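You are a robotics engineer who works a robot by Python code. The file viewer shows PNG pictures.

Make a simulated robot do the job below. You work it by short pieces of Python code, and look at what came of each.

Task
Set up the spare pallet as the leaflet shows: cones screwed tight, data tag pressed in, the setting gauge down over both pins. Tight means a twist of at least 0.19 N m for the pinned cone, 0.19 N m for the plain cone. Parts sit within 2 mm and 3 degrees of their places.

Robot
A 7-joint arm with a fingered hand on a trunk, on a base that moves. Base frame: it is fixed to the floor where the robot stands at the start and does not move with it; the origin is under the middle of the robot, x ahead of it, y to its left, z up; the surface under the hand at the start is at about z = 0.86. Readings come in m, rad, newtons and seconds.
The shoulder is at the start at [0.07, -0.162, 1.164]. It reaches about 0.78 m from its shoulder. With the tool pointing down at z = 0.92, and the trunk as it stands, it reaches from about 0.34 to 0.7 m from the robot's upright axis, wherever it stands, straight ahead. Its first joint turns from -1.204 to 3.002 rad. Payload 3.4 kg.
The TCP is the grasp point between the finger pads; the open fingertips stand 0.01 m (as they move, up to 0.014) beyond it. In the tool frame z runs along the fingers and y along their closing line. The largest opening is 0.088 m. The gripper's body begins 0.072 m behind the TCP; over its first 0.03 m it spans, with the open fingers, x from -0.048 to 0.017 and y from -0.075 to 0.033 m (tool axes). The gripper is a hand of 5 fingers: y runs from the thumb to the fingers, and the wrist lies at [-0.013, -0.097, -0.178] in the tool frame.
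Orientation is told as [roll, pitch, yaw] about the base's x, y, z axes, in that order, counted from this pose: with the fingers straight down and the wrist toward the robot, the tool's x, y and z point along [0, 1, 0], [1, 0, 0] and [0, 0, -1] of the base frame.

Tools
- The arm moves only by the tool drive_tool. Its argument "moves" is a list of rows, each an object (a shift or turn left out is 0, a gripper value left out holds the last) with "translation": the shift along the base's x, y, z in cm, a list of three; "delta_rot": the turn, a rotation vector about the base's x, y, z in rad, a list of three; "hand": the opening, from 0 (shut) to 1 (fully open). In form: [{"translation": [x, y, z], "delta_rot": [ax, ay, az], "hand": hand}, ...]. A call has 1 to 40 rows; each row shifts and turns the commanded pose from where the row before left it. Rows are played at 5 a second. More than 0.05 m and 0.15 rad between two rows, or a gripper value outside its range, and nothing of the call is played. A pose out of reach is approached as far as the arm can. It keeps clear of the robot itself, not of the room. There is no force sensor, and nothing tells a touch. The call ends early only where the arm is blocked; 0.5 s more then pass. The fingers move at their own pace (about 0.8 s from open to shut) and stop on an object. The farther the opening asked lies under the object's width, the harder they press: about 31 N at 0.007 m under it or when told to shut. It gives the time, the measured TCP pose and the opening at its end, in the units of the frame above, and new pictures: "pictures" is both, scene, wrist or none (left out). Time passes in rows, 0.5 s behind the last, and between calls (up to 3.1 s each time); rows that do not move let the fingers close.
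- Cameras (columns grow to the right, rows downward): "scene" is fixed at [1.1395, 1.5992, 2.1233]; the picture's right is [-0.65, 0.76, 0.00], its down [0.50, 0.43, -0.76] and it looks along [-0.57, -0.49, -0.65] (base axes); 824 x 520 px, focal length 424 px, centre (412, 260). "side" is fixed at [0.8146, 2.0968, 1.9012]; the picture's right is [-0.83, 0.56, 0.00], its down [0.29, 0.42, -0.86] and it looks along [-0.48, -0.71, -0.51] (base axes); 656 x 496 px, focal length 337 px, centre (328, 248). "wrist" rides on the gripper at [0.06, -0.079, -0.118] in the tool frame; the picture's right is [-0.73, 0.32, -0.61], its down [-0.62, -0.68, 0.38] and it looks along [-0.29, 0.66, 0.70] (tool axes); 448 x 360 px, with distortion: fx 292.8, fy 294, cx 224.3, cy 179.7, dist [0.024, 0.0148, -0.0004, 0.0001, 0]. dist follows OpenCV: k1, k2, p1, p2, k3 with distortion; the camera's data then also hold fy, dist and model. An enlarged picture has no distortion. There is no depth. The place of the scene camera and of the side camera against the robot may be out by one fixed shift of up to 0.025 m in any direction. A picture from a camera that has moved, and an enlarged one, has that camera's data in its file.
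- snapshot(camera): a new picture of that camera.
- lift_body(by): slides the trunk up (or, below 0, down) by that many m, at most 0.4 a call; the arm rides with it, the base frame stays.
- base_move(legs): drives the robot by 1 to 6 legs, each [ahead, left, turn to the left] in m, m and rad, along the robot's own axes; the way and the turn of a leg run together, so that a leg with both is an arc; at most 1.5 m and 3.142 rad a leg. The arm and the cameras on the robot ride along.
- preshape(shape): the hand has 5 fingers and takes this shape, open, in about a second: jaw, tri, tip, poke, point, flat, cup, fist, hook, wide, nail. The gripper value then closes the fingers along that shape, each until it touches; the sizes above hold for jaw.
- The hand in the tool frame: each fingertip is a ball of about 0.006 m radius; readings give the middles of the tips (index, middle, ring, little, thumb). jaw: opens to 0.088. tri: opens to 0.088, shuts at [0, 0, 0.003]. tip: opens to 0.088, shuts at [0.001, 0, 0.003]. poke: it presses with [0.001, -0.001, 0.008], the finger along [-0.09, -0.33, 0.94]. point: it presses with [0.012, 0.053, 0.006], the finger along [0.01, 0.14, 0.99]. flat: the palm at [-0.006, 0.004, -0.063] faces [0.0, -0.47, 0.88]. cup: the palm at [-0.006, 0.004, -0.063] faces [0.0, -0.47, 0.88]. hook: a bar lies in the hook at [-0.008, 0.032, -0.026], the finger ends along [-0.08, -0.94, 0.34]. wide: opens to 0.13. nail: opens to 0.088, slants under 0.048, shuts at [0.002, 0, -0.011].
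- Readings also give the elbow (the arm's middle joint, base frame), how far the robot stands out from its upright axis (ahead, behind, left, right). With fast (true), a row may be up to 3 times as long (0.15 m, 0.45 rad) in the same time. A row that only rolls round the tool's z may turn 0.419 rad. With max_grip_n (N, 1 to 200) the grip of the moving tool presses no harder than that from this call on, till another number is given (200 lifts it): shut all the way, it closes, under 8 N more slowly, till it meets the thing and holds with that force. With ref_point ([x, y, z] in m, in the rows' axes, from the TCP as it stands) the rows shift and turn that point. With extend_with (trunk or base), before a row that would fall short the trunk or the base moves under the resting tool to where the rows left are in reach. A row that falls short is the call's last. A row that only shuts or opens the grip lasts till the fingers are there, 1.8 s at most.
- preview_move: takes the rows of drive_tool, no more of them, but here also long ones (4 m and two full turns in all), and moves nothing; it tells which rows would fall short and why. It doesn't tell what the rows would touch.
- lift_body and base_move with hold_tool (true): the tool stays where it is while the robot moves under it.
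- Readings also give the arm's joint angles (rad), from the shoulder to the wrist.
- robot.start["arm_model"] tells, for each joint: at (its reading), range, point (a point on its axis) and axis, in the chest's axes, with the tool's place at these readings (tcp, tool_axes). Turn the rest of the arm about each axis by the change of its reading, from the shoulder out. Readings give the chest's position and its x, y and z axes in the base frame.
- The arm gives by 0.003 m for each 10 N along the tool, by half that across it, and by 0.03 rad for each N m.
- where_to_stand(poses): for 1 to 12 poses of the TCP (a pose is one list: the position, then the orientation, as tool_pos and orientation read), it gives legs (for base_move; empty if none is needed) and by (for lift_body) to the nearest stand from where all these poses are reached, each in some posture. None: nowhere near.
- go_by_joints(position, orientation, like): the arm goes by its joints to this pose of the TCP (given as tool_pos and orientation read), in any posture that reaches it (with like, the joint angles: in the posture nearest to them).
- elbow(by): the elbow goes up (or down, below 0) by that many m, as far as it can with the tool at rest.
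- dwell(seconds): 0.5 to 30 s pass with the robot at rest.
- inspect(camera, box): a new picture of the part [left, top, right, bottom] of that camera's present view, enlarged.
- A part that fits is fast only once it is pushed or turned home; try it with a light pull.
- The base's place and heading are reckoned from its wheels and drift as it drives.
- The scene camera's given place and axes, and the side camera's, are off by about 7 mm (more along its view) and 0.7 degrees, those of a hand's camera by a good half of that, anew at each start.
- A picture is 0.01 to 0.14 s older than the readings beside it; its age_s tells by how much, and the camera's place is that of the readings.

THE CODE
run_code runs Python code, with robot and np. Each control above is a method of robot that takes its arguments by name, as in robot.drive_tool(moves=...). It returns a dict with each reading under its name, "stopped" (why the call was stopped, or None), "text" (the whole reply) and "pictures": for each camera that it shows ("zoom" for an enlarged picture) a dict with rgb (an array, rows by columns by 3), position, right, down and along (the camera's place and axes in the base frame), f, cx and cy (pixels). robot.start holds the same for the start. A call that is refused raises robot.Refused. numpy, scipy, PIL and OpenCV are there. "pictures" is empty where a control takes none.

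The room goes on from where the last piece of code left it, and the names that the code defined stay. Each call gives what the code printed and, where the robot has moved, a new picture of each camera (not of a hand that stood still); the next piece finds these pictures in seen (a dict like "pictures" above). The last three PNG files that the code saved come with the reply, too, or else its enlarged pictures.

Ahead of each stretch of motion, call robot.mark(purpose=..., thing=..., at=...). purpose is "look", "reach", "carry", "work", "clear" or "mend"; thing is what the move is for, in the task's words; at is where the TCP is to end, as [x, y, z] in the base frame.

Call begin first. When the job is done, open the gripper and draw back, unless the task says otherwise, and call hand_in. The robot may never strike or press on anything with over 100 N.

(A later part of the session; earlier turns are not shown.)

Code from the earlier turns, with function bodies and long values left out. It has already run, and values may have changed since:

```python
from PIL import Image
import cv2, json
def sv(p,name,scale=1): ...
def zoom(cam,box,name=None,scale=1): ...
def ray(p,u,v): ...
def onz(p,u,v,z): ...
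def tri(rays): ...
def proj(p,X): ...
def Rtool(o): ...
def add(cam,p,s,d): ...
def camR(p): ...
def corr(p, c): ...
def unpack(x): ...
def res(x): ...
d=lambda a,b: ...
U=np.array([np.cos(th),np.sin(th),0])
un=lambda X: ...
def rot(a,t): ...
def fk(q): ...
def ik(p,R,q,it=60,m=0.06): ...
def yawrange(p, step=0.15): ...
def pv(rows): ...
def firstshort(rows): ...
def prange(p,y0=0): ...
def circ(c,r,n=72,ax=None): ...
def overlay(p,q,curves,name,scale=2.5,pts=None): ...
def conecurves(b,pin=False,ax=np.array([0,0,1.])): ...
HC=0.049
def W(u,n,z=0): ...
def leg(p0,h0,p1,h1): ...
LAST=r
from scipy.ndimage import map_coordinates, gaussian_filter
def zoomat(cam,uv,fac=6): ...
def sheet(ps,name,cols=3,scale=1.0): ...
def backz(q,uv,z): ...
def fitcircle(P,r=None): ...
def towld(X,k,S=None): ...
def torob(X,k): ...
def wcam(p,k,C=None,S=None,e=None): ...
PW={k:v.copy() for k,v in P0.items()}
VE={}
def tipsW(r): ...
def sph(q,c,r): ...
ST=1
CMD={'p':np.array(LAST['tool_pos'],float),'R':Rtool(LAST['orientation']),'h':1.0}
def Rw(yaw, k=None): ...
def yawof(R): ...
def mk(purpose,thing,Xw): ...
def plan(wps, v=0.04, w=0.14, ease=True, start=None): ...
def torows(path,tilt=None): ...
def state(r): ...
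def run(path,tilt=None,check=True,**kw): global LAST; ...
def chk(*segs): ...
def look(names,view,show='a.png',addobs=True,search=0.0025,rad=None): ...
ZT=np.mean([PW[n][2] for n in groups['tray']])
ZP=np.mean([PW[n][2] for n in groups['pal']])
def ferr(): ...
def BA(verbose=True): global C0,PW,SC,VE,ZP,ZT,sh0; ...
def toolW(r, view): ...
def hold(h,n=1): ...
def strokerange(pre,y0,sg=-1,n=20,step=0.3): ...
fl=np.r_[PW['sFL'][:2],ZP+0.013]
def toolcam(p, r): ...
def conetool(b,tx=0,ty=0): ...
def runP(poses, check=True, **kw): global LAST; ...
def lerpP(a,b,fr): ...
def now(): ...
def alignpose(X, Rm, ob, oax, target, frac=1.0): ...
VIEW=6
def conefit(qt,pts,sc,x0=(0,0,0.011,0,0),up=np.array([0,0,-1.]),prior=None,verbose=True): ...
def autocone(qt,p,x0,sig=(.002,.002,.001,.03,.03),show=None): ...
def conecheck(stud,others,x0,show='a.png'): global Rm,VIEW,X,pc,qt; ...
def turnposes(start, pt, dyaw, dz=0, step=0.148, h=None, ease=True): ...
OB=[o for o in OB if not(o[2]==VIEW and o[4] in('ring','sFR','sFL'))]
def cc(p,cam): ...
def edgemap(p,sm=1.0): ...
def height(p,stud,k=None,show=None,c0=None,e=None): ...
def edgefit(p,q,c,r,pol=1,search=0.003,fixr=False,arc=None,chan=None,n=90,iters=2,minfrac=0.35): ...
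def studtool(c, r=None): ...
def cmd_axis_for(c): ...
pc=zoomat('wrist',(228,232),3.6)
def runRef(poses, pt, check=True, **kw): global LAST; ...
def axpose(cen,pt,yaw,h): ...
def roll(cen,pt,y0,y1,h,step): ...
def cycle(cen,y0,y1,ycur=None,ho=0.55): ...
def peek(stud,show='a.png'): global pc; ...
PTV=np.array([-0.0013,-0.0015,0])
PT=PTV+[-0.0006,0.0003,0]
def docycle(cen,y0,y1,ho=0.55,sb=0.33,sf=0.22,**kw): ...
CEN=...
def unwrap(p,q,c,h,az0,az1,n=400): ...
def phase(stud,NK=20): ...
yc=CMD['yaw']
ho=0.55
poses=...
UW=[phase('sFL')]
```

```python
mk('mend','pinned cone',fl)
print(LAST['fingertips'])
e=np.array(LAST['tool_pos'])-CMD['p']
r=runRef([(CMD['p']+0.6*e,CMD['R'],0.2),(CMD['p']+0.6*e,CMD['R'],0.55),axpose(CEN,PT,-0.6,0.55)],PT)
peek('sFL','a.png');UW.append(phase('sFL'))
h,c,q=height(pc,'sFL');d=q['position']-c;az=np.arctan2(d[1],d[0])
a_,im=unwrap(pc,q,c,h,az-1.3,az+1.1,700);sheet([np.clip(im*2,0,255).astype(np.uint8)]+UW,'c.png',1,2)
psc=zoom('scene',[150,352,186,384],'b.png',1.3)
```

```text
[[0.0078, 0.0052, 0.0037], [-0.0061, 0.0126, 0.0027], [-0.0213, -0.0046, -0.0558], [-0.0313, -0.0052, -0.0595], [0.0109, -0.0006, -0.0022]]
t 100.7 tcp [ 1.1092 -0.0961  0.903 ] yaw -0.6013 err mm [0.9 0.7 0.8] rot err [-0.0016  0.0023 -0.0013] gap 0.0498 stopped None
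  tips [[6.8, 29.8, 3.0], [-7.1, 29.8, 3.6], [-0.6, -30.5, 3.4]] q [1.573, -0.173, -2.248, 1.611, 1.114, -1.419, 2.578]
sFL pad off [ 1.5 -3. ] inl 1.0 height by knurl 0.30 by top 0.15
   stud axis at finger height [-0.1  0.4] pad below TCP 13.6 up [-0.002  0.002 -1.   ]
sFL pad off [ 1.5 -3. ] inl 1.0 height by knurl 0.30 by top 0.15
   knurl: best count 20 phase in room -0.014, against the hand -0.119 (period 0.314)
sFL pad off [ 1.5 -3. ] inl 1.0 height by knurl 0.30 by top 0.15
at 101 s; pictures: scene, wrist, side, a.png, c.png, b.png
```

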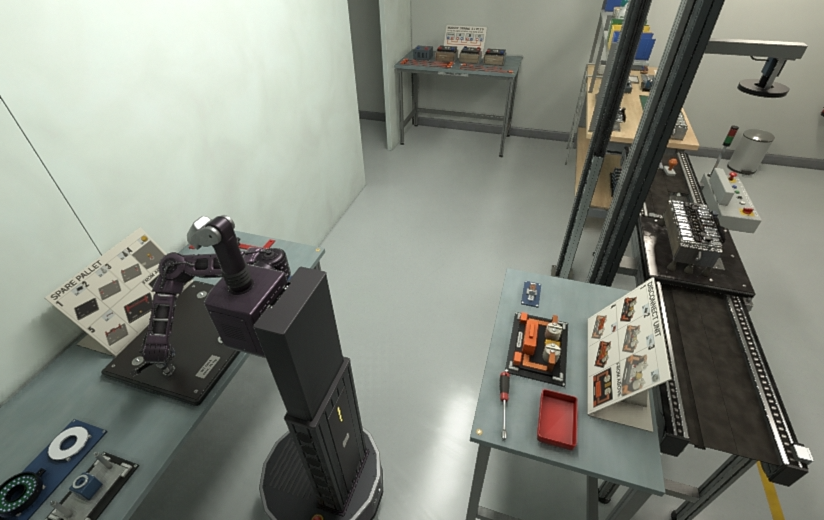

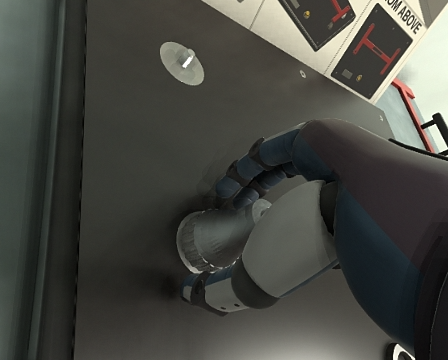

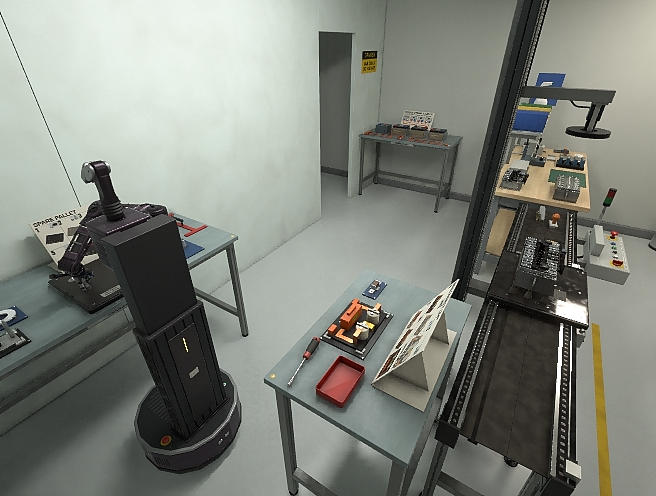

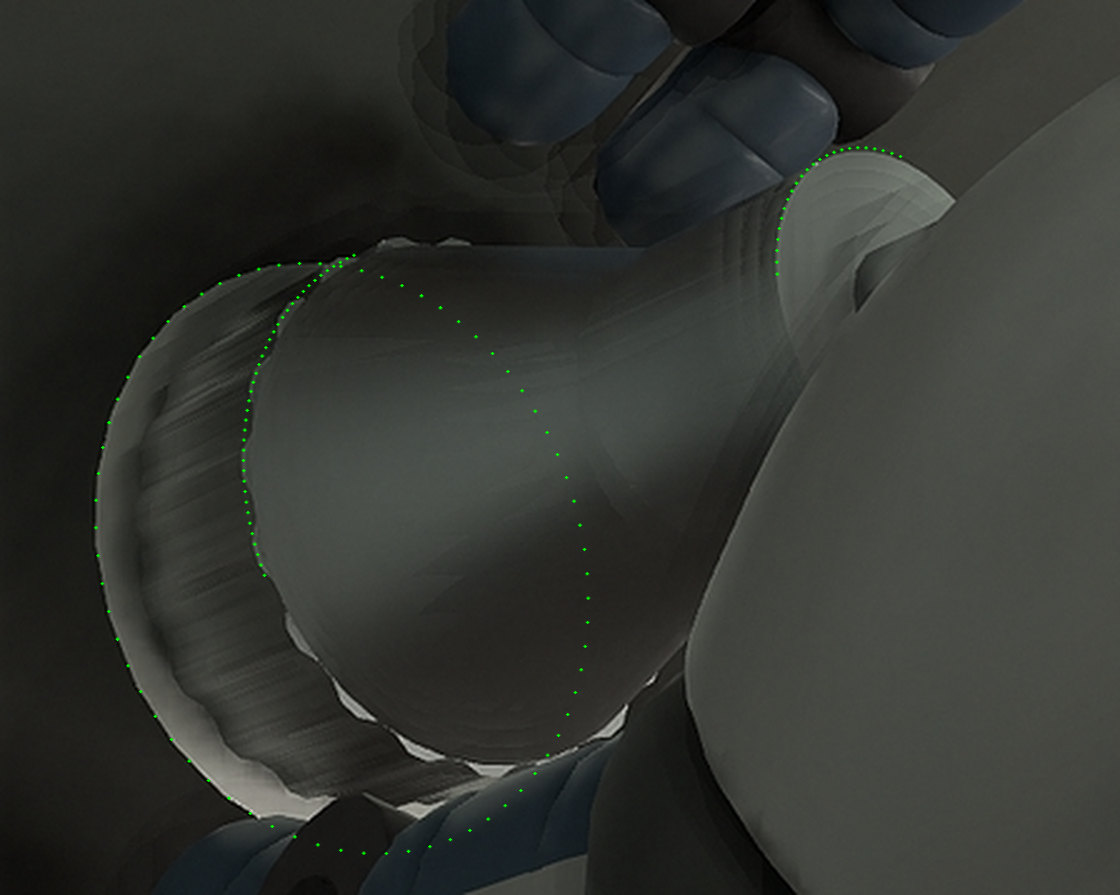

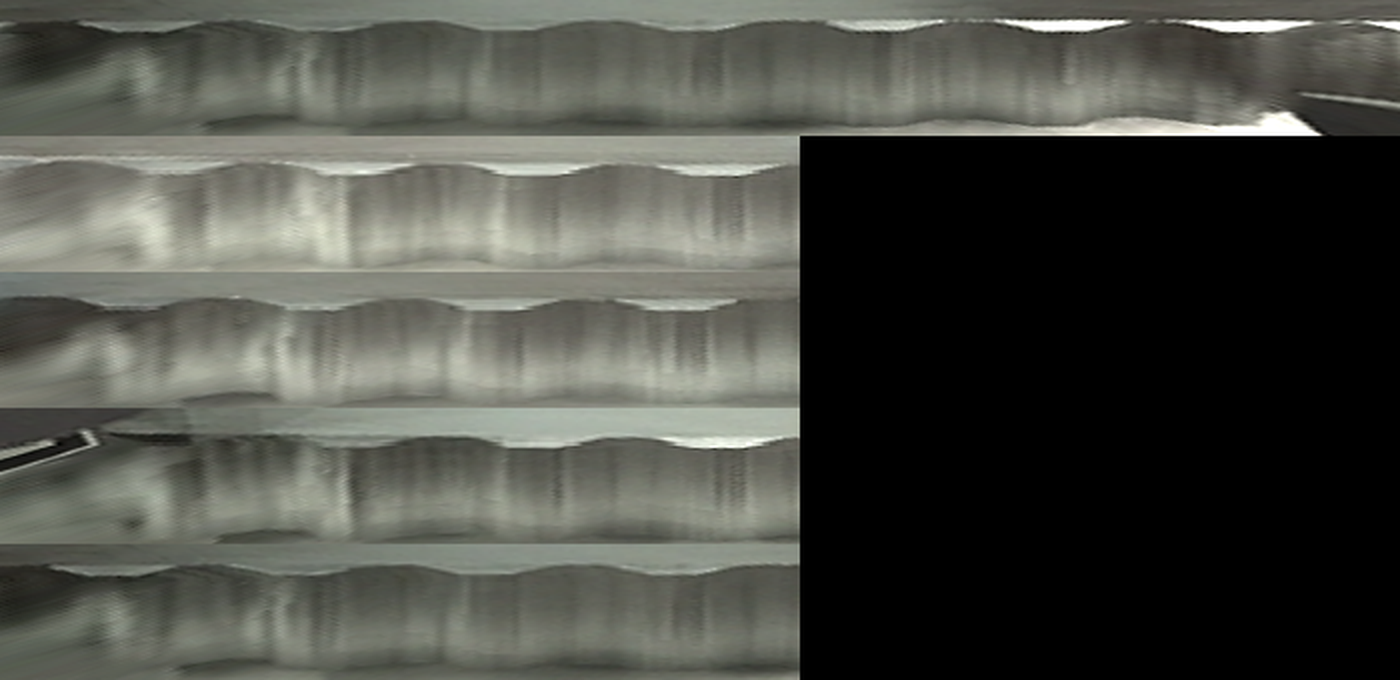

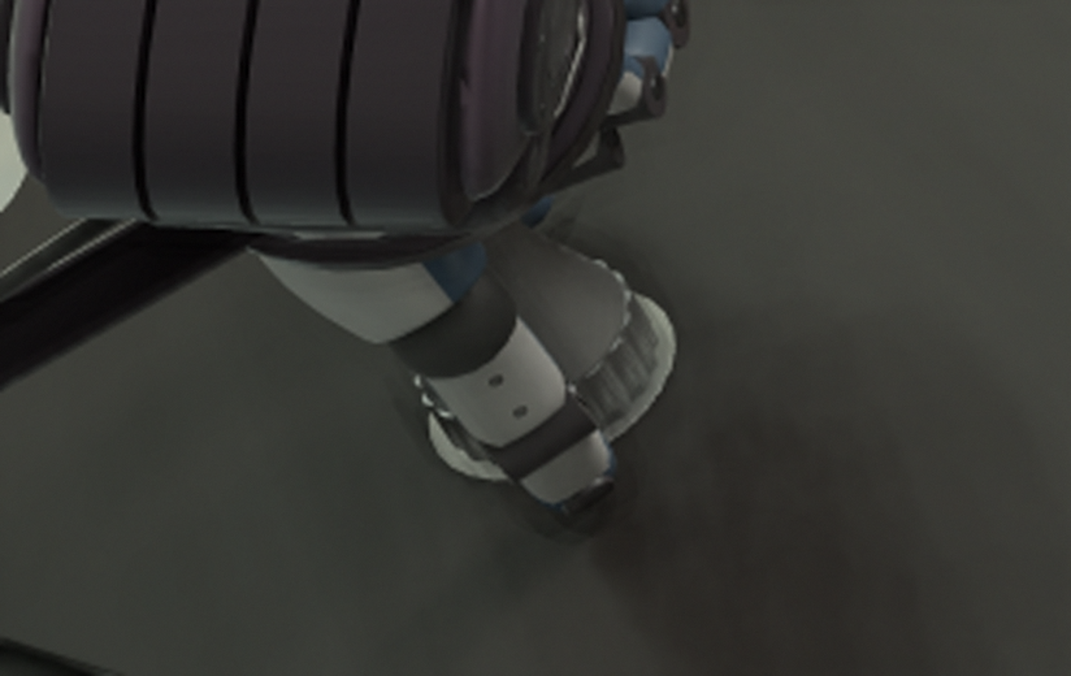

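```python
mk('work','pinned cone',fl)
CEN=CEN-[0,0,0.0019];PT=PTV+[0.0006,0.0003,0]
poses=[axpose(CEN,PT,-0.5,0.55)]+roll(CEN,PT,-0.5,1.0,0.55,0.33)+[axpose(CEN,PT,1.0,0.0)]
r=runRef(poses,PT,max_grip_n=18);peek('sFL','a.png');UW=[phase('sFL')]
r=runRef(roll(CEN,PT,1.0,0.4,0.0,0.15),PT);peek('sFL','b.png');UW.append(phase('sFL'))
sheet(UW,'c.png',1,2.5)
```

```text
t 104.3 tcp [ 1.1085 -0.0953  0.9017] yaw 0.9967 err mm [-0.3 -0.5  1.4] rot err [ 0.0007 -0.0021 -0.0033] gap 0.0221 stopped None
  tips [[7.5, 16.9, 3.5], [-8.5, 17.9, 2.6], [1.0, -20.4, 3.4]] q [1.567, 0.253, -2.257, 1.792, 0.574, -0.492, 1.26]
sFL pad off [ 1.  -0.4] inl 0.97 height by knurl 1.00 by top 0.05
   stud axis at finger height [ 1.1 -1. ] pad below TCP 12.3 up [ 0.001  0.002 -1.   ]
sFL pad off [ 1.  -0.4] inl 0.97 height by knurl 1.00 by top 0.05
   knurl: best count 20 phase in room 0.007, against the hand -0.130 (period 0.314)
t 105.8 tcp [ 1.1123 -0.093   0.9003] yaw 0.4127 err mm [3.8 2.5 0. ] rot err [ 0.0031 -0.0055  0.0127] gap 0.0196 stopped None
  tips [[7.7, 13.3, 3.8], [-7.3, 18.3, 4.2], [-8.3, -20.1, 1.9]] q [1.396, 0.234, -2.065, 1.866, 0.492, -1.082, 1.689]
sFL pad off [ 1. -1.] inl 1.0 height by knurl 1.05 by top 0.15
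   stud axis at finger height [-4.2 -0.2] pad below TCP 10.9 up [ 0.006  0.002 -1.   ]
sFL pad off [ 1. -1.] inl 1.0 height by knurl 1.05 by top 0.15
   knurl: best count 20 phase in room 0.008, against the hand -0.156 (period 0.314)
at 106 s; pictures: scene, wrist, side, a.png, b.png, c.png
```

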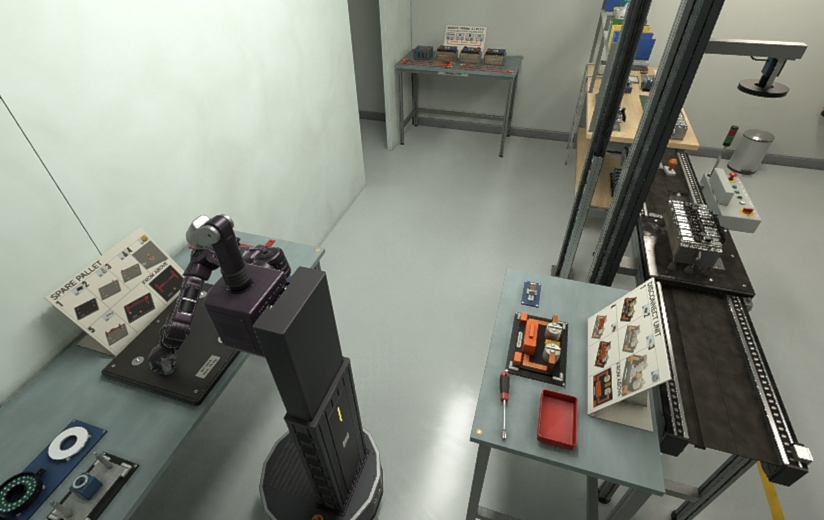

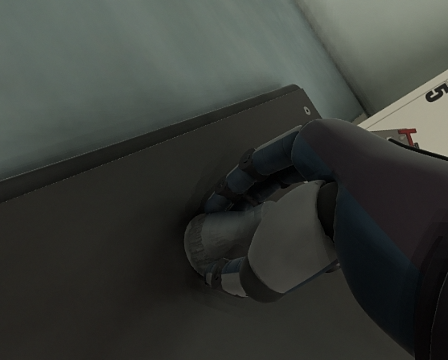

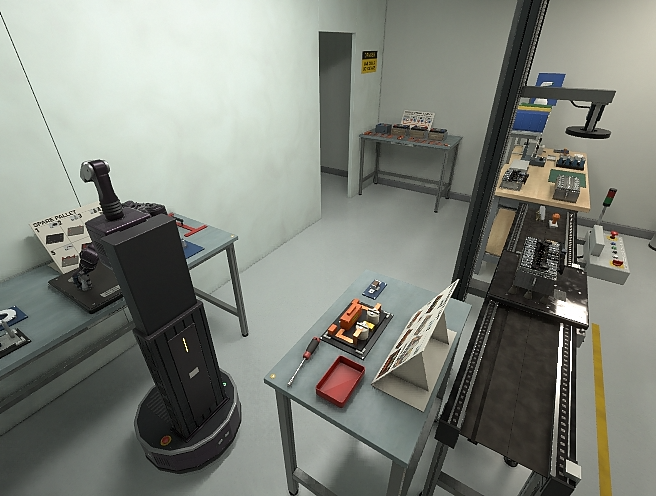

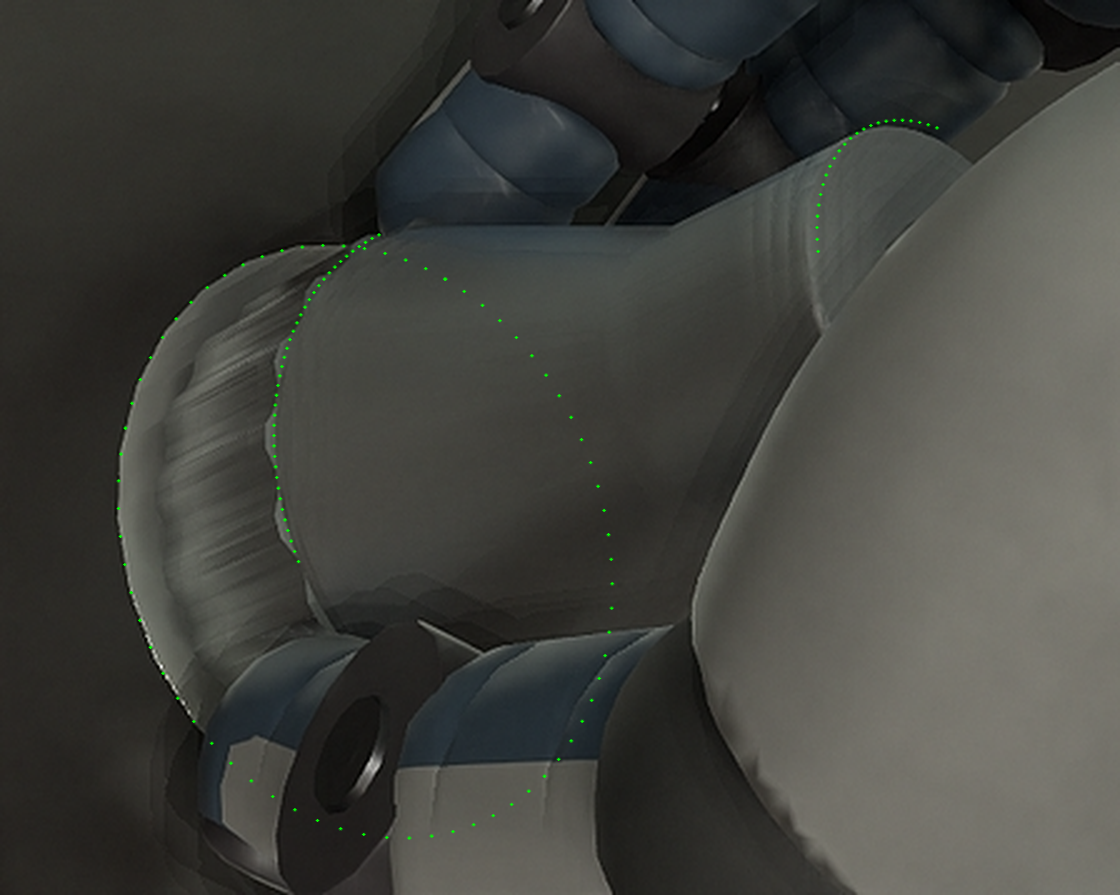

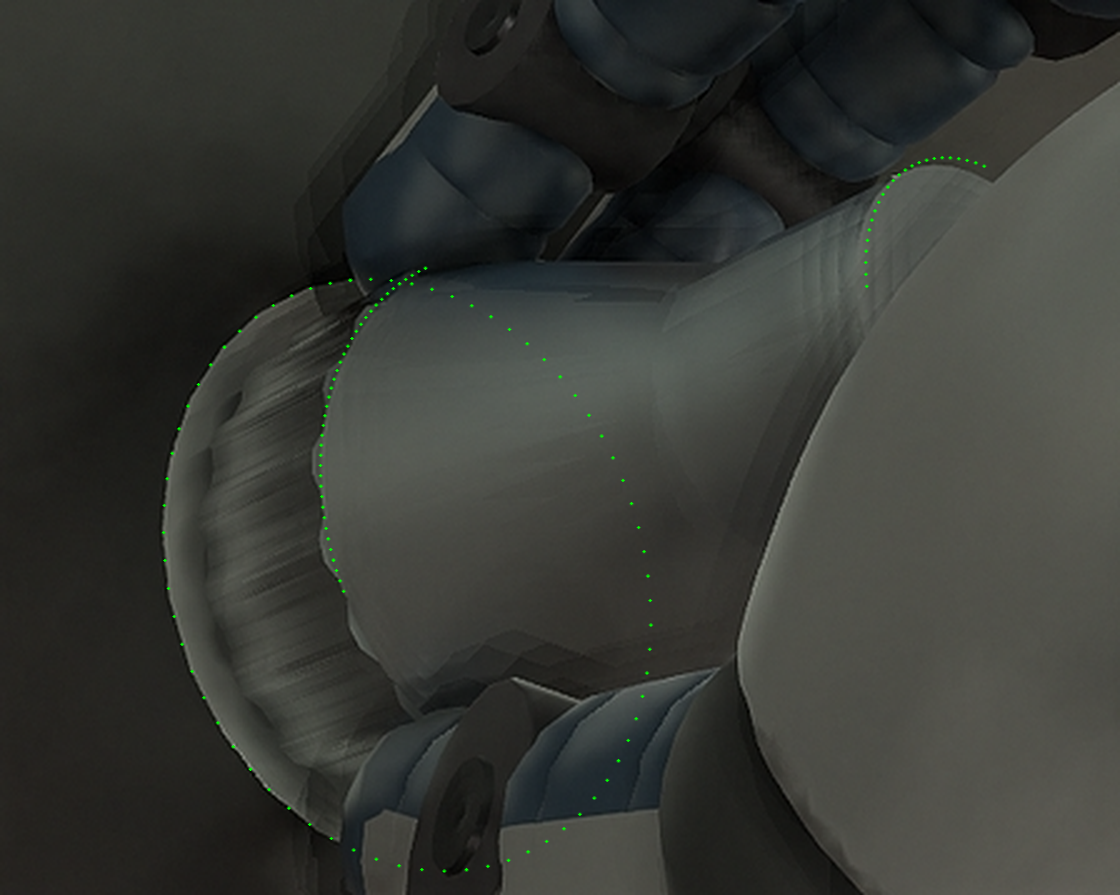

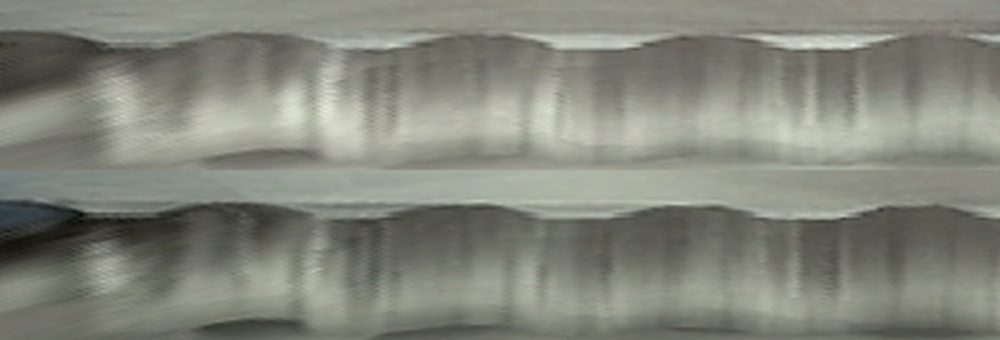

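```python
r=runRef(roll(CEN,PT,0.4,0.25,0.0,0.08),PT);peek('sFL','b.png');UW.append(phase('sFL'))
```

```text
t 106.7 tcp [ 1.1169 -0.0973  0.9014] yaw 0.2547 err mm [ 8.5 -1.6  1.1] rot err [-0.0021 -0.0069  0.0047] gap 0.0173 stopped None
  tips [[7.4, 8.4, 0.8], [-8.7, 14.1, 3.0], [10.9, 3.2, -5.0]] q [1.389, 0.192, -2.042, 1.854, 0.524, -1.208, 1.806]
sFL pad off [ 0.9 -1.4] inl 1.0 height by knurl 7.90 by top -0.65
   stud axis at finger height [-7.8 -4.7] pad below TCP 11.9 up [ 0.004  0.006 -1.   ]
sFL pad off [ 0.9 -1.4] inl 1.0 height by knurl 7.90 by top -0.65
   knurl: best count 16 phase in room 0.099, against the hand 0.140 (period 0.314)
at 107 s; pictures: scene, wrist, side, b.png
```

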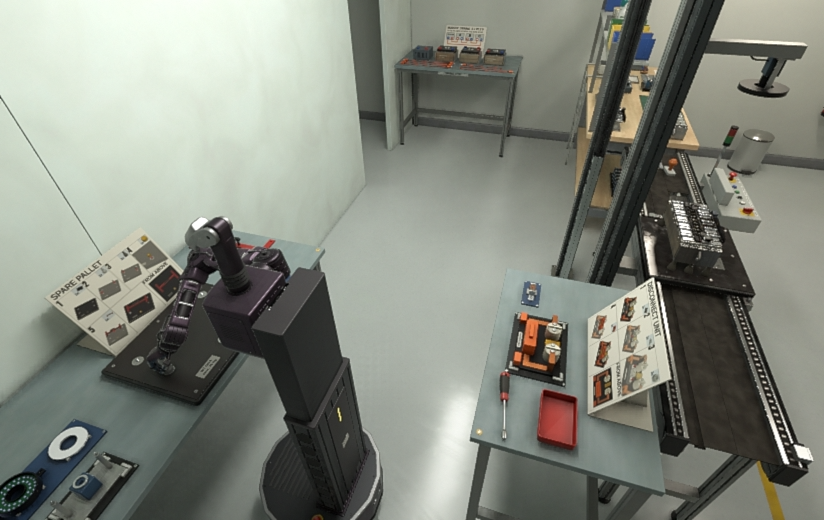

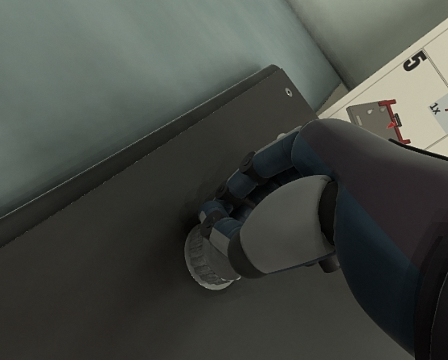

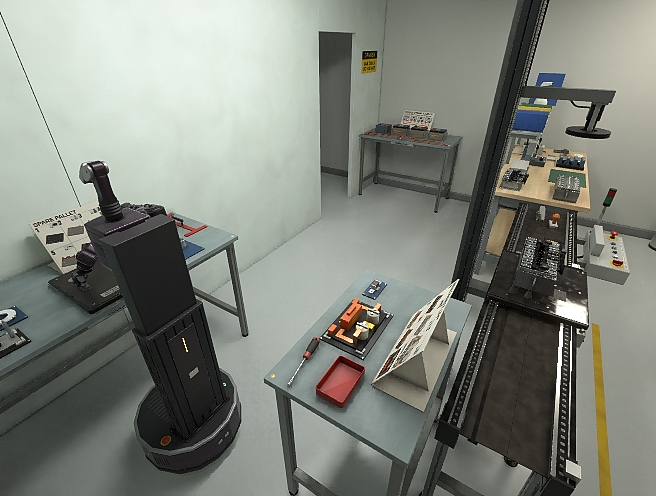

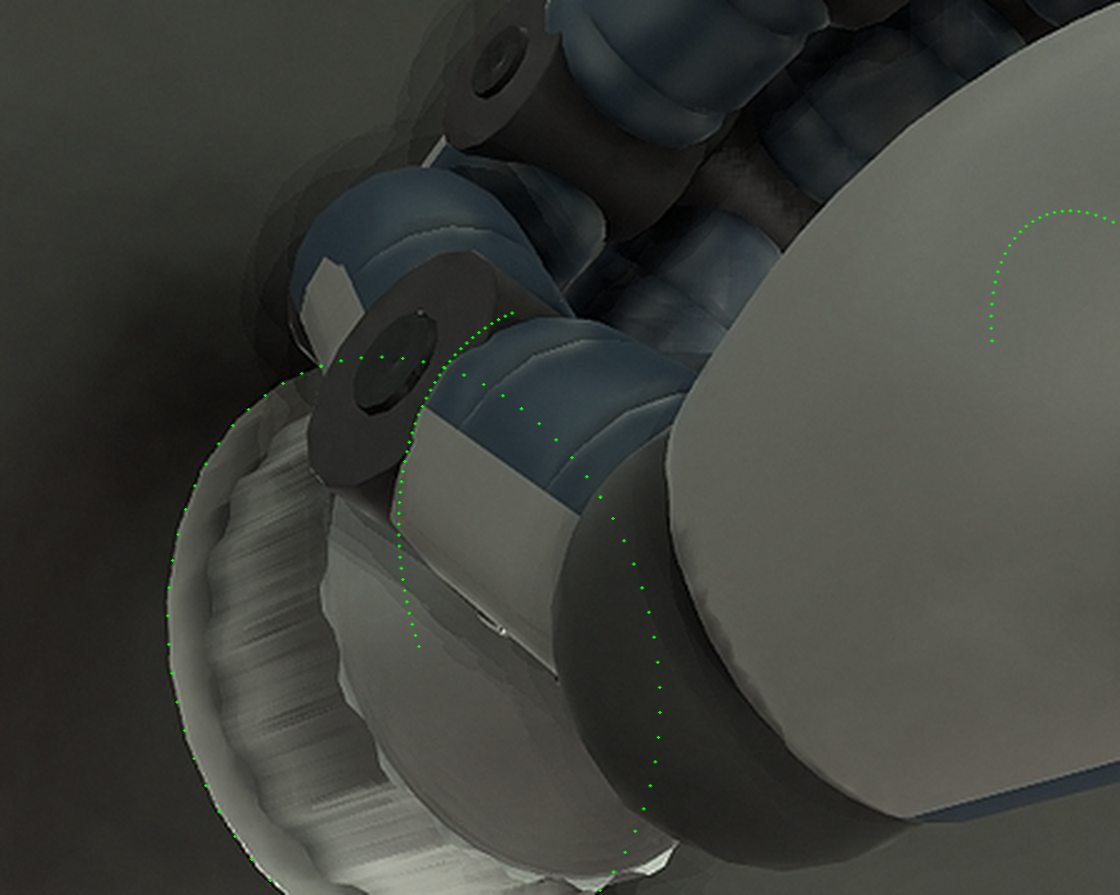

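```python
def phase2(stud,h=0.001,a0=-1.2,a1=0.1,p=None,NK=20,quiet=False):
    p=p or pc;q=wcam(p,ST);c=PW[stud].copy();d=q['position']-c;az=np.arctan2(d[1],d[0])
    c=edgefit(p,q,c,0.0188,search=0.0045,fixr=True,arc=(az-1.2,az+0.45),n=70,iters=3,minfrac=0.2)['c'];d=q['position']-c;az=np.arctan2(d[1],d[0])
    E=edgemap(p);a=az+np.linspace(a0,a1,200);best=None
    for hh in np.arange(h-0.0012,h+0.0012,0.0001):
        for ph in np.arange(-np.pi/NK,np.pi/NK,0.004):
            rr=0.0156+0.0009*np.minimum(1,1.25*(0.5+0.5*np.cos(NK*(a-ph)))**0.8)
            uv=proj(q,c+np.stack([rr*np.cos(a),rr*np.sin(a),0*a+hh+0.012],1));v=map_coordinates(E,[uv[:,1],uv[:,0]],order=1).mean()
            if best is None or v>best[0]: best=(v,hh,ph,uv)
    if not quiet: print('   teeth: phase in room %.3f  height %.2f  score %.2f'%(best[2],best[1]*1000,best[0]))
    return best
b=phase2('sFL',a0=-0.35,a1=0.9)
mk('clear','pinned cone',fl)
e=np.array(LAST['tool_pos'])-CMD['p']
r=runRef([(CMD['p']+0.6*e,CMD['R'],0.2),(CMD['p']+0.6*e,CMD['R'],0.55),axpose(CEN,PT,0.25,0.55)],PT)
peek('sFL','a.png');phase('sFL');b=phase2('sFL',a1=1.0)
im=np.array(Image.fromarray(pc['rgb']).resize((1120,895),Image.LANCZOS))
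for u,v in b[3][::2]: cv2.circle(im,(int((u+.5)*2.5),int((v+.5)*2.5)),1,(255,0,0),-1)
Image.fromarray(im).save('a.png')
```

```text
teeth: phase in room -0.005  height 0.50  score 0.65
t 108.7 tcp [ 1.1075 -0.094   0.9016] yaw 0.2517 err mm [-0.9  1.7  1.3] rot err [-0.0031 -0.0025  0.0017] gap 0.05 stopped None
  tips [[6.4, 30.6, 2.4], [-7.1, 29.7, 3.3], [-0.5, -30.9, 3.1]] q [1.389, 0.199, -2.044, 1.864, 0.527, -1.222, 1.806]
sFL pad off [ 1.2 -0.8] inl 1.0 height by knurl 1.00 by top 0.25
   stud axis at finger height [0.9 0.4] pad below TCP 12.2 up [ 0.     0.004 -1.   ]
sFL pad off [ 1.2 -0.8] inl 1.0 height by knurl 1.00 by top 0.25
   knurl: best count 20 phase in room 0.007, against the hand -0.017 (period 0.314)
   teeth: phase in room -0.001  height 0.50  score 0.65
at 109 s; pictures: scene, wrist, side, a.png
```

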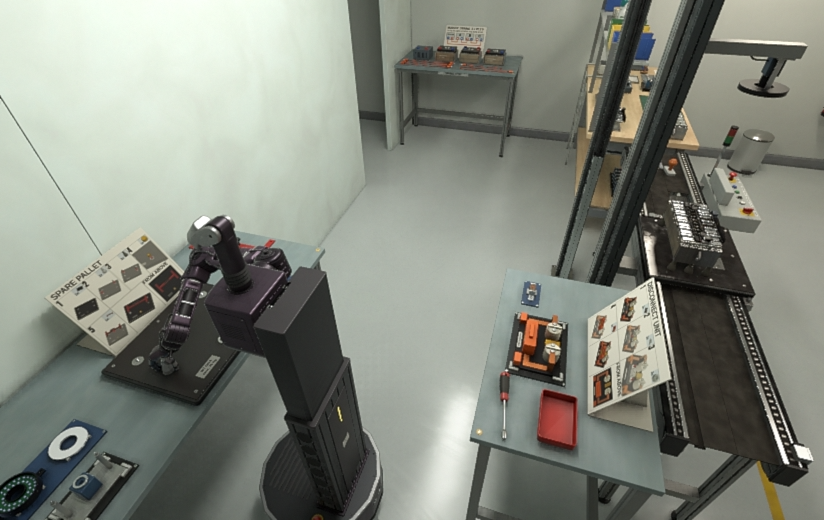

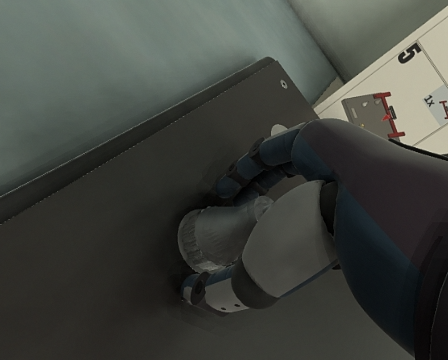

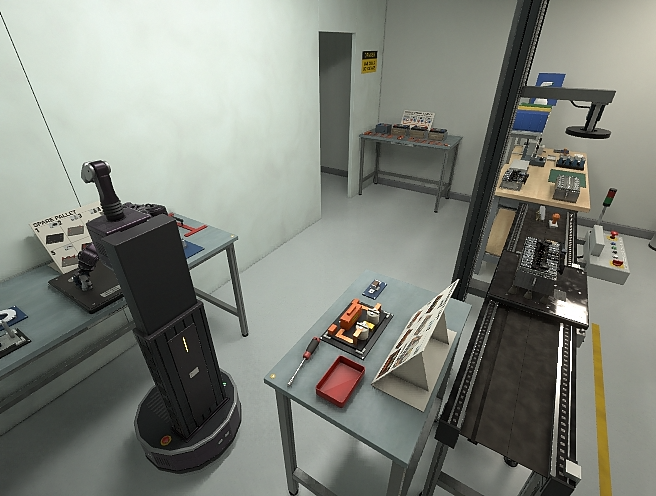

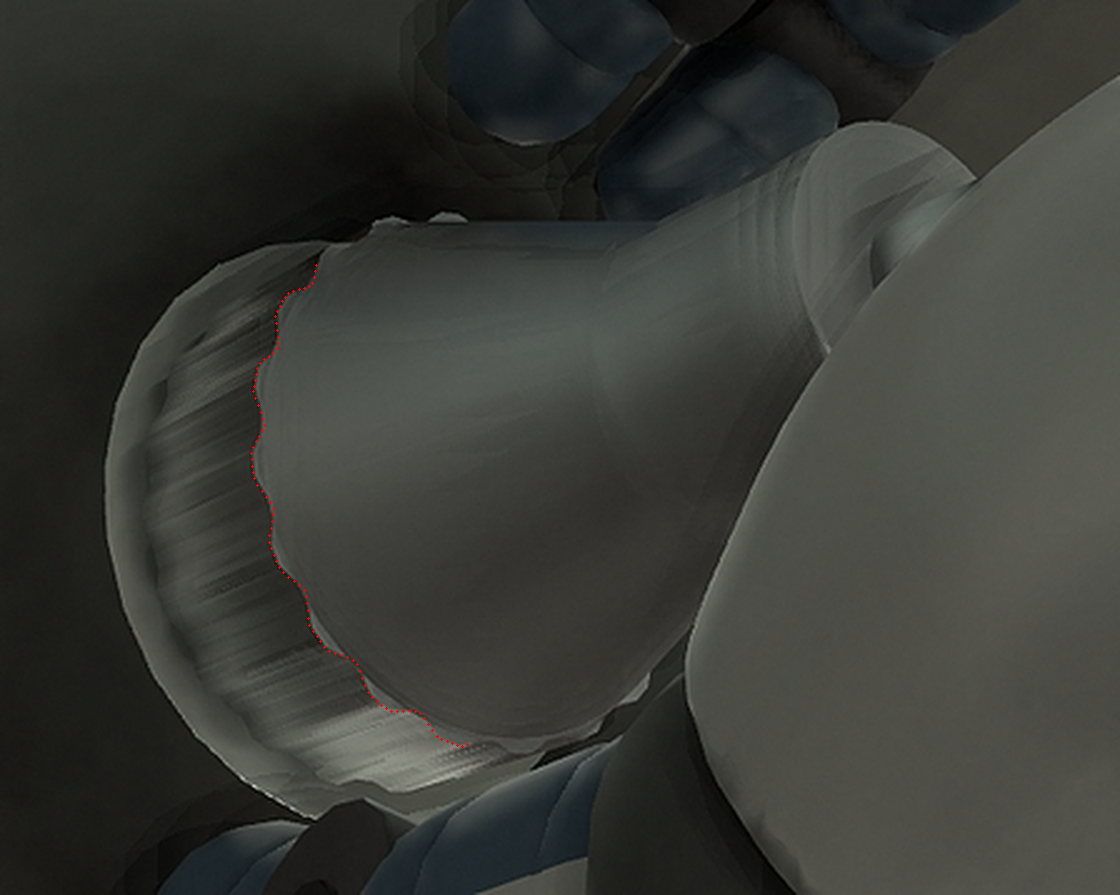

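```python
mk('work','pinned cone',fl)
PT=PTV+[0.0015,0.0003,0]
r0=runRef([axpose(CEN,PT,0.25,0.0)],PT,max_grip_n=30)
r=runRef(roll(CEN,PT,0.25,-0.03,0.0,0.1),PT);peek('sFL','a.png');b=phase2('sFL')
```

```text
t 111.0 tcp [ 1.1064 -0.0952  0.9009] yaw 0.2457 err mm [-1.1  0.7  0.6] rot err [-0.0056  0.0006 -0.0043] gap 0.0197 stopped None
  tips [[8.8, 16.4, 2.3], [-5.8, 15.4, 3.0], [-0.7, -19.2, 2.3]] q [1.388, 0.201, -2.046, 1.862, 0.527, -1.22, 1.805]
t 112.4 tcp [ 1.1081 -0.0947  0.8999] yaw -0.0233 err mm [ 0.9  1.2 -0.4] rot err [ 0.0039 -0.0016  0.0067] gap 0.018 stopped None
  tips [[6.9, 15.4, 3.5], [-7.4, 15.8, 3.0], [-7.2, -18.6, 2.4]] q [1.381, 0.115, -2.046, 1.808, 0.611, -1.382, 2.032]
sFL pad off [ 0.5 -3.2] inl 1.0 height by knurl 1.05 by top 0.20
   stud axis at finger height [-0.2  2. ] pad below TCP 10.5 up [ 0.003 -0.003 -1.   ]
   teeth: phase in room -0.001  height 0.50  score 0.64
at 112 s; pictures: scene, wrist, side, a.png
```

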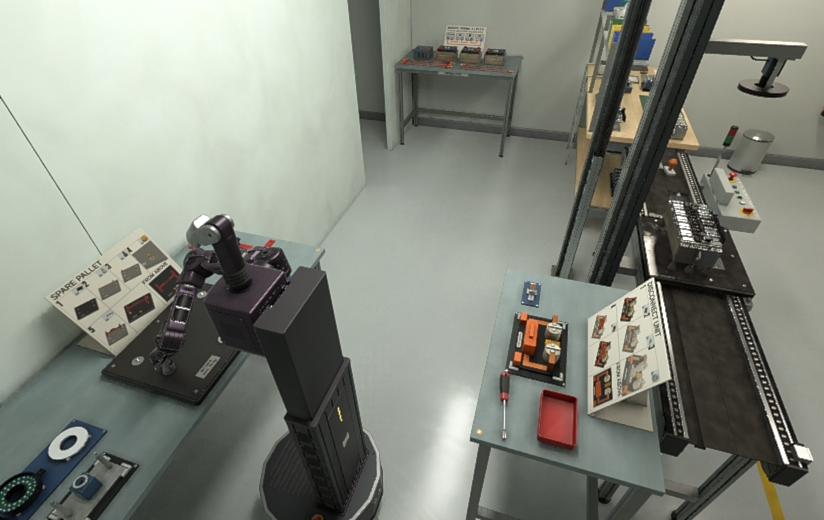

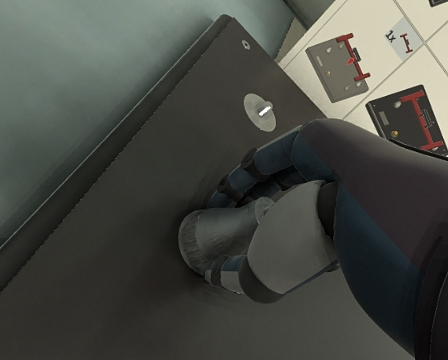

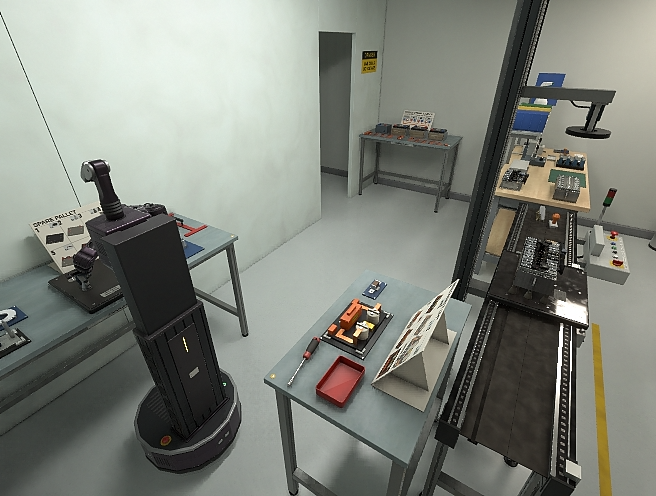

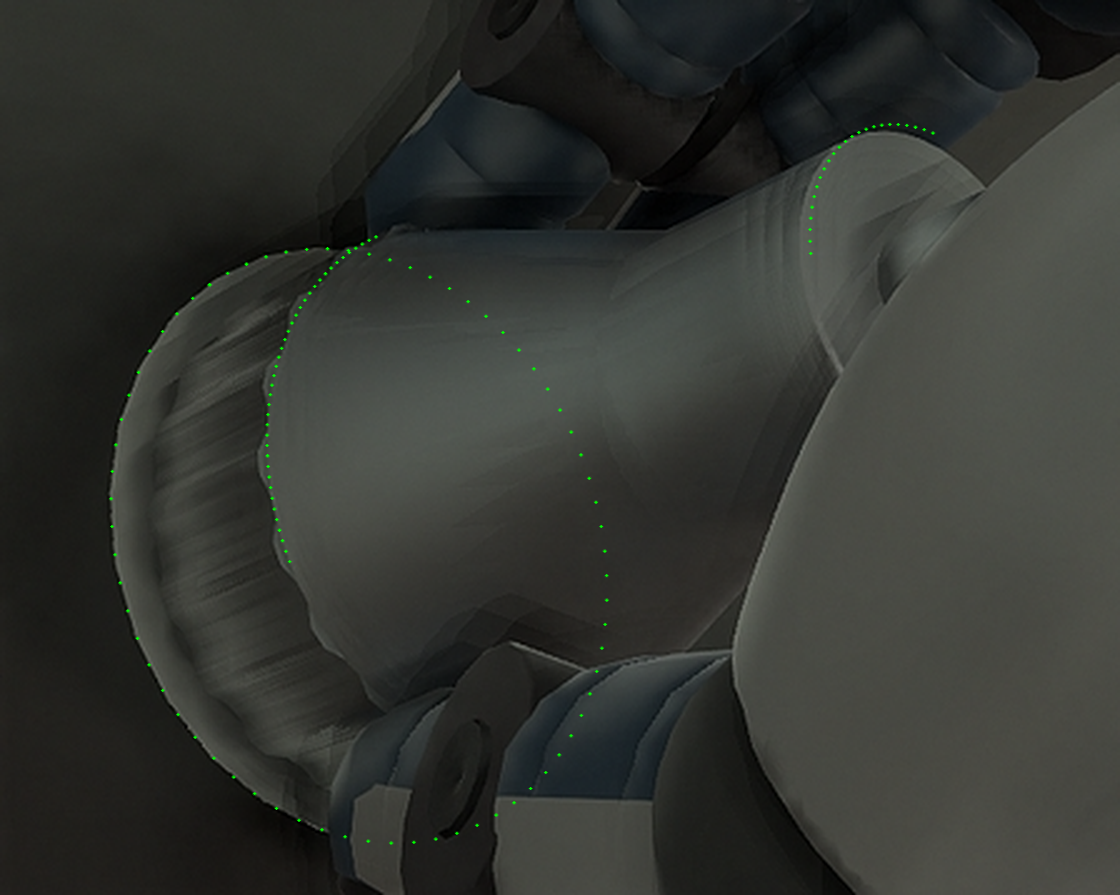

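```python
def lookP(names,show='a.png',minl=0.55):
    global VIEW
    VIEW+=1;o=look(names,VIEW,show=show,search=0.004);return o
mk('clear','pinned cone',fl+[0,0,0.08])
r=runP([(CMD['p'].copy(),CMD['R'],0.55)])
pc=zoomat('wrist',(228,232),3.6);b=phase2('sFL',a1=1.0)
here=towld(CMD['p'],ST)
g=np.r_[PW['P2'][:2],ZT+0.011]
br=np.r_[PW['sBR'][:2],ZP+0.013]
p1=plan([(here+[0,0,0.062],CMD['yaw'],0.55)],v=0.025,ease=False)
p2=plan([(here+[0,0,0.085]-0.03*U,0.0,0.55),(W(0.85,-0.10,0.985),0.0,0.55),(g+[0,0,0.085]+0.02*U,0.0,0.55),(g+[0,0,0.075],0.0,0.55)],v=0.048,start=p1[-1])
mk('reach','pinned cone',g)
r=run(p1+p2);print(r['joint angles'])
o=lookP(['P2','D1','D2','tA','tB','tD','tag','c1','sFR','sBR'])
```

```text
t 113.9 tcp [ 1.1083 -0.0954  0.9015] yaw -0.0323 err mm [1.1 0.5 1.2] rot err [ 0.0017 -0.0015 -0.0023] gap 0.0484 stopped None
  ! joints allow a turn about the tool's z of [1.396, -2.967]
  tips [[6.3, 30.3, 2.9], [-8.1, 28.6, 3.7], [0.1, -30.8, 1.9]] q [1.379, 0.115, -2.042, 1.806, 0.614, -1.389, 2.037]
   teeth: phase in room -0.001  height 0.50  score 0.62
t 117.9 tcp [ 0.5861 -0.0518  0.9558] yaw 0.0007 err mm [ 0.  -0.4  0.2] rot err [-0.0001 -0.0022  0.0007] gap 0.0483 stopped None
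  ! joints allow a turn about the tool's z of [0.0, 0.0]
[1.703, 1.681, -2.157, 1.815, 1.223, -0.504, 0.323]
P2 d mm [0.4 0.2] r 0.0087 inl 0.81
D1 d mm [0.2 0.7] r 0.0087 inl 0.96
D2 d mm [0.2 0.3] r 0.0087 inl 1.0
tA d mm [-0.1  1.2] r 0.0034 inl 1.0
tag d mm [0.3 0.8] r 0.0148 inl 0.67
at 118 s; pictures: scene, wrist, side, a.png
```

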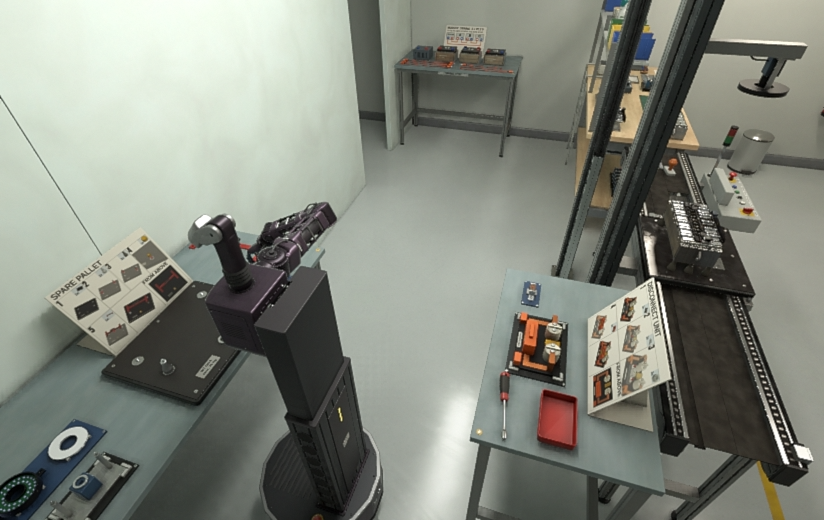

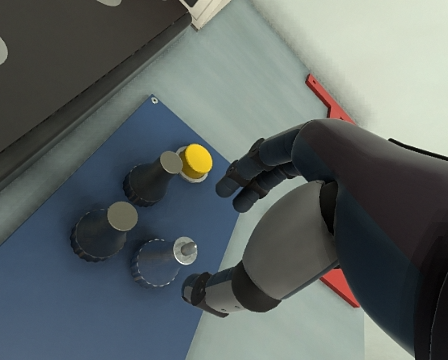

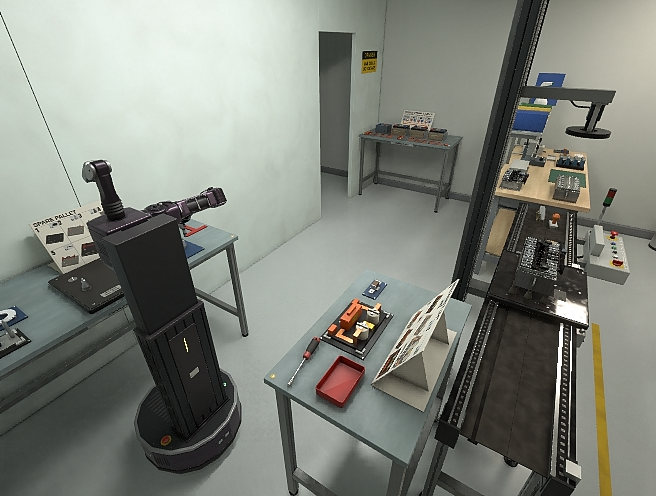

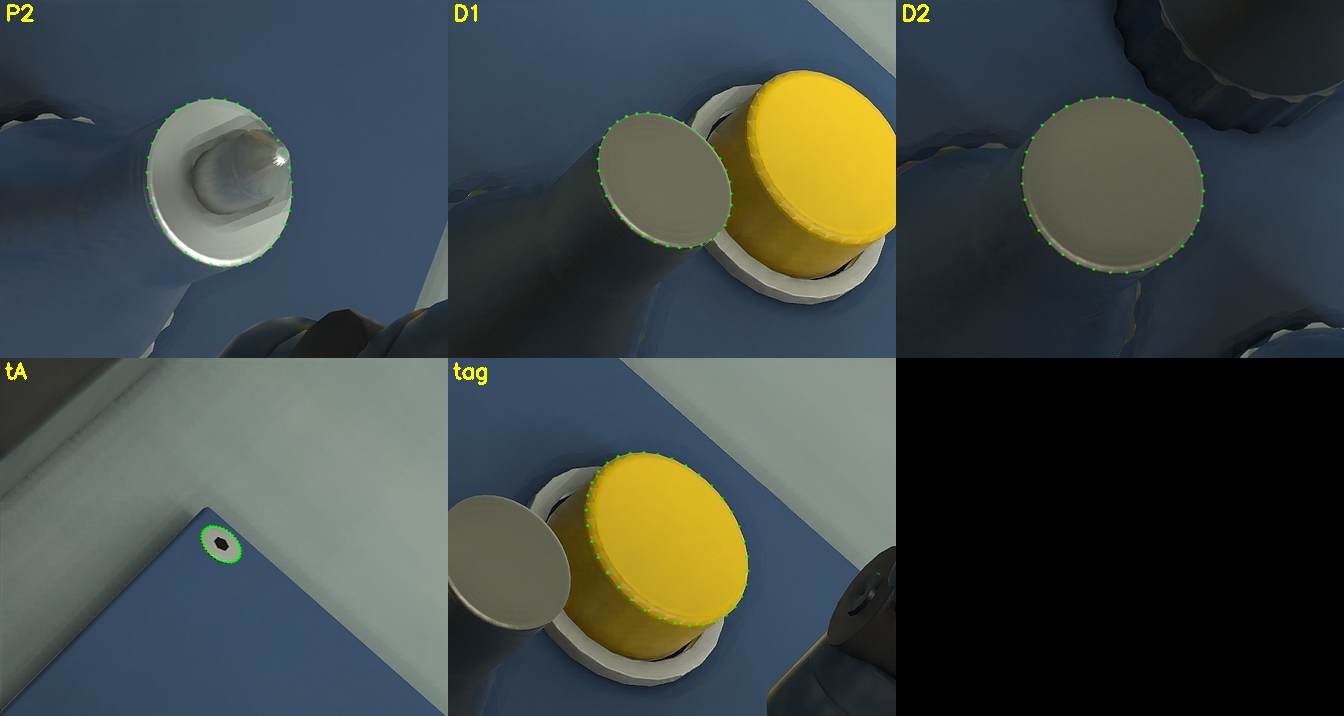

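```python
for n in o: OB.append(o[n])
s=BA()
pP=zoomat('wrist',(165,258),3.6);q=wcam(pP,ST,e=VE[VIEW]);b0=np.r_[PW['P2'][:2],ZT]
PROF=[(0,0.0162),(0.0125,0.0155),(0.034,0.0088),(HC,0.0088)]
overlay(pP,q,conecurves(b0,True),'a.png',3)
psc=zoom('scene',[150,345,186,384]);overlay(psc,cc(psc,'scene'),conecurves(PW['sFL'],True),'b.png',1.3)
g=np.r_[PW['P2'][:2],ZT+0.011];br=np.r_[PW['sBR'][:2],ZP+0.013]
for y0 in (1.0,1.2,1.4,1.6):
    print(y0,strokerange([([(g,0,None)],dict(v=0.04)),([(g+[0,0,0.075],0,None),(W(0.70,-0.16,0.965),y0*0.7,None),(br+[0,0,0.035],y0,None),(br,y0,None)],dict(v=0.045))],y0,n=16))
```

```text
cost 28.5 n 112 wrist [-0.0001 -0.0013 -0.0076  0.0058  0.0001  0.0008]
SC {0: array([0., 0., 0.]), 1: array([ 0.0119, -0.0059, -0.018 ])}
zs {'pal': 0.8892, 'tray': 0.8695, 'g': 0.8689, 'cone': 0.9182}
  view 6 [ 0.5 -0.6 -0.3] [-0.6 -0.3 -0.4]
  view 7 [ 0.  -1.   0.3] [-0.1 -0.3 -0.7]
  view 8 [-0.   1.7 -0.3] [ 0.6  1.5 -0.9]
  view 9 [-0.1  0.3  0.8] [-0.5 -1.2 -0.3]
1.0 (np.float64(-2.0), '(row 23: joint 3, 6 at its end (1 is at the shoulder); short by 0.001 ')
1.2 (np.float64(-1.8), '(row 25: joint 3, 6 at its end (1 is at the shoulder); short by 0.001 ')
1.4 (np.float64(-1.9), '(row 27: joint 3, 6 at its end (1 is at the shoulder); short by 0.002 ')
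1.6 ('pre fails', 16, 'would fall short: row 16, 17, 29, 30, 31, 32 (row 16: joint 5, 6 at its end (1 is at the shoulder); short by 0.04 m and 0.017 rad; no clear posture re')
at 118 s; pictures: scene, wrist, side, a.png, b.png
```

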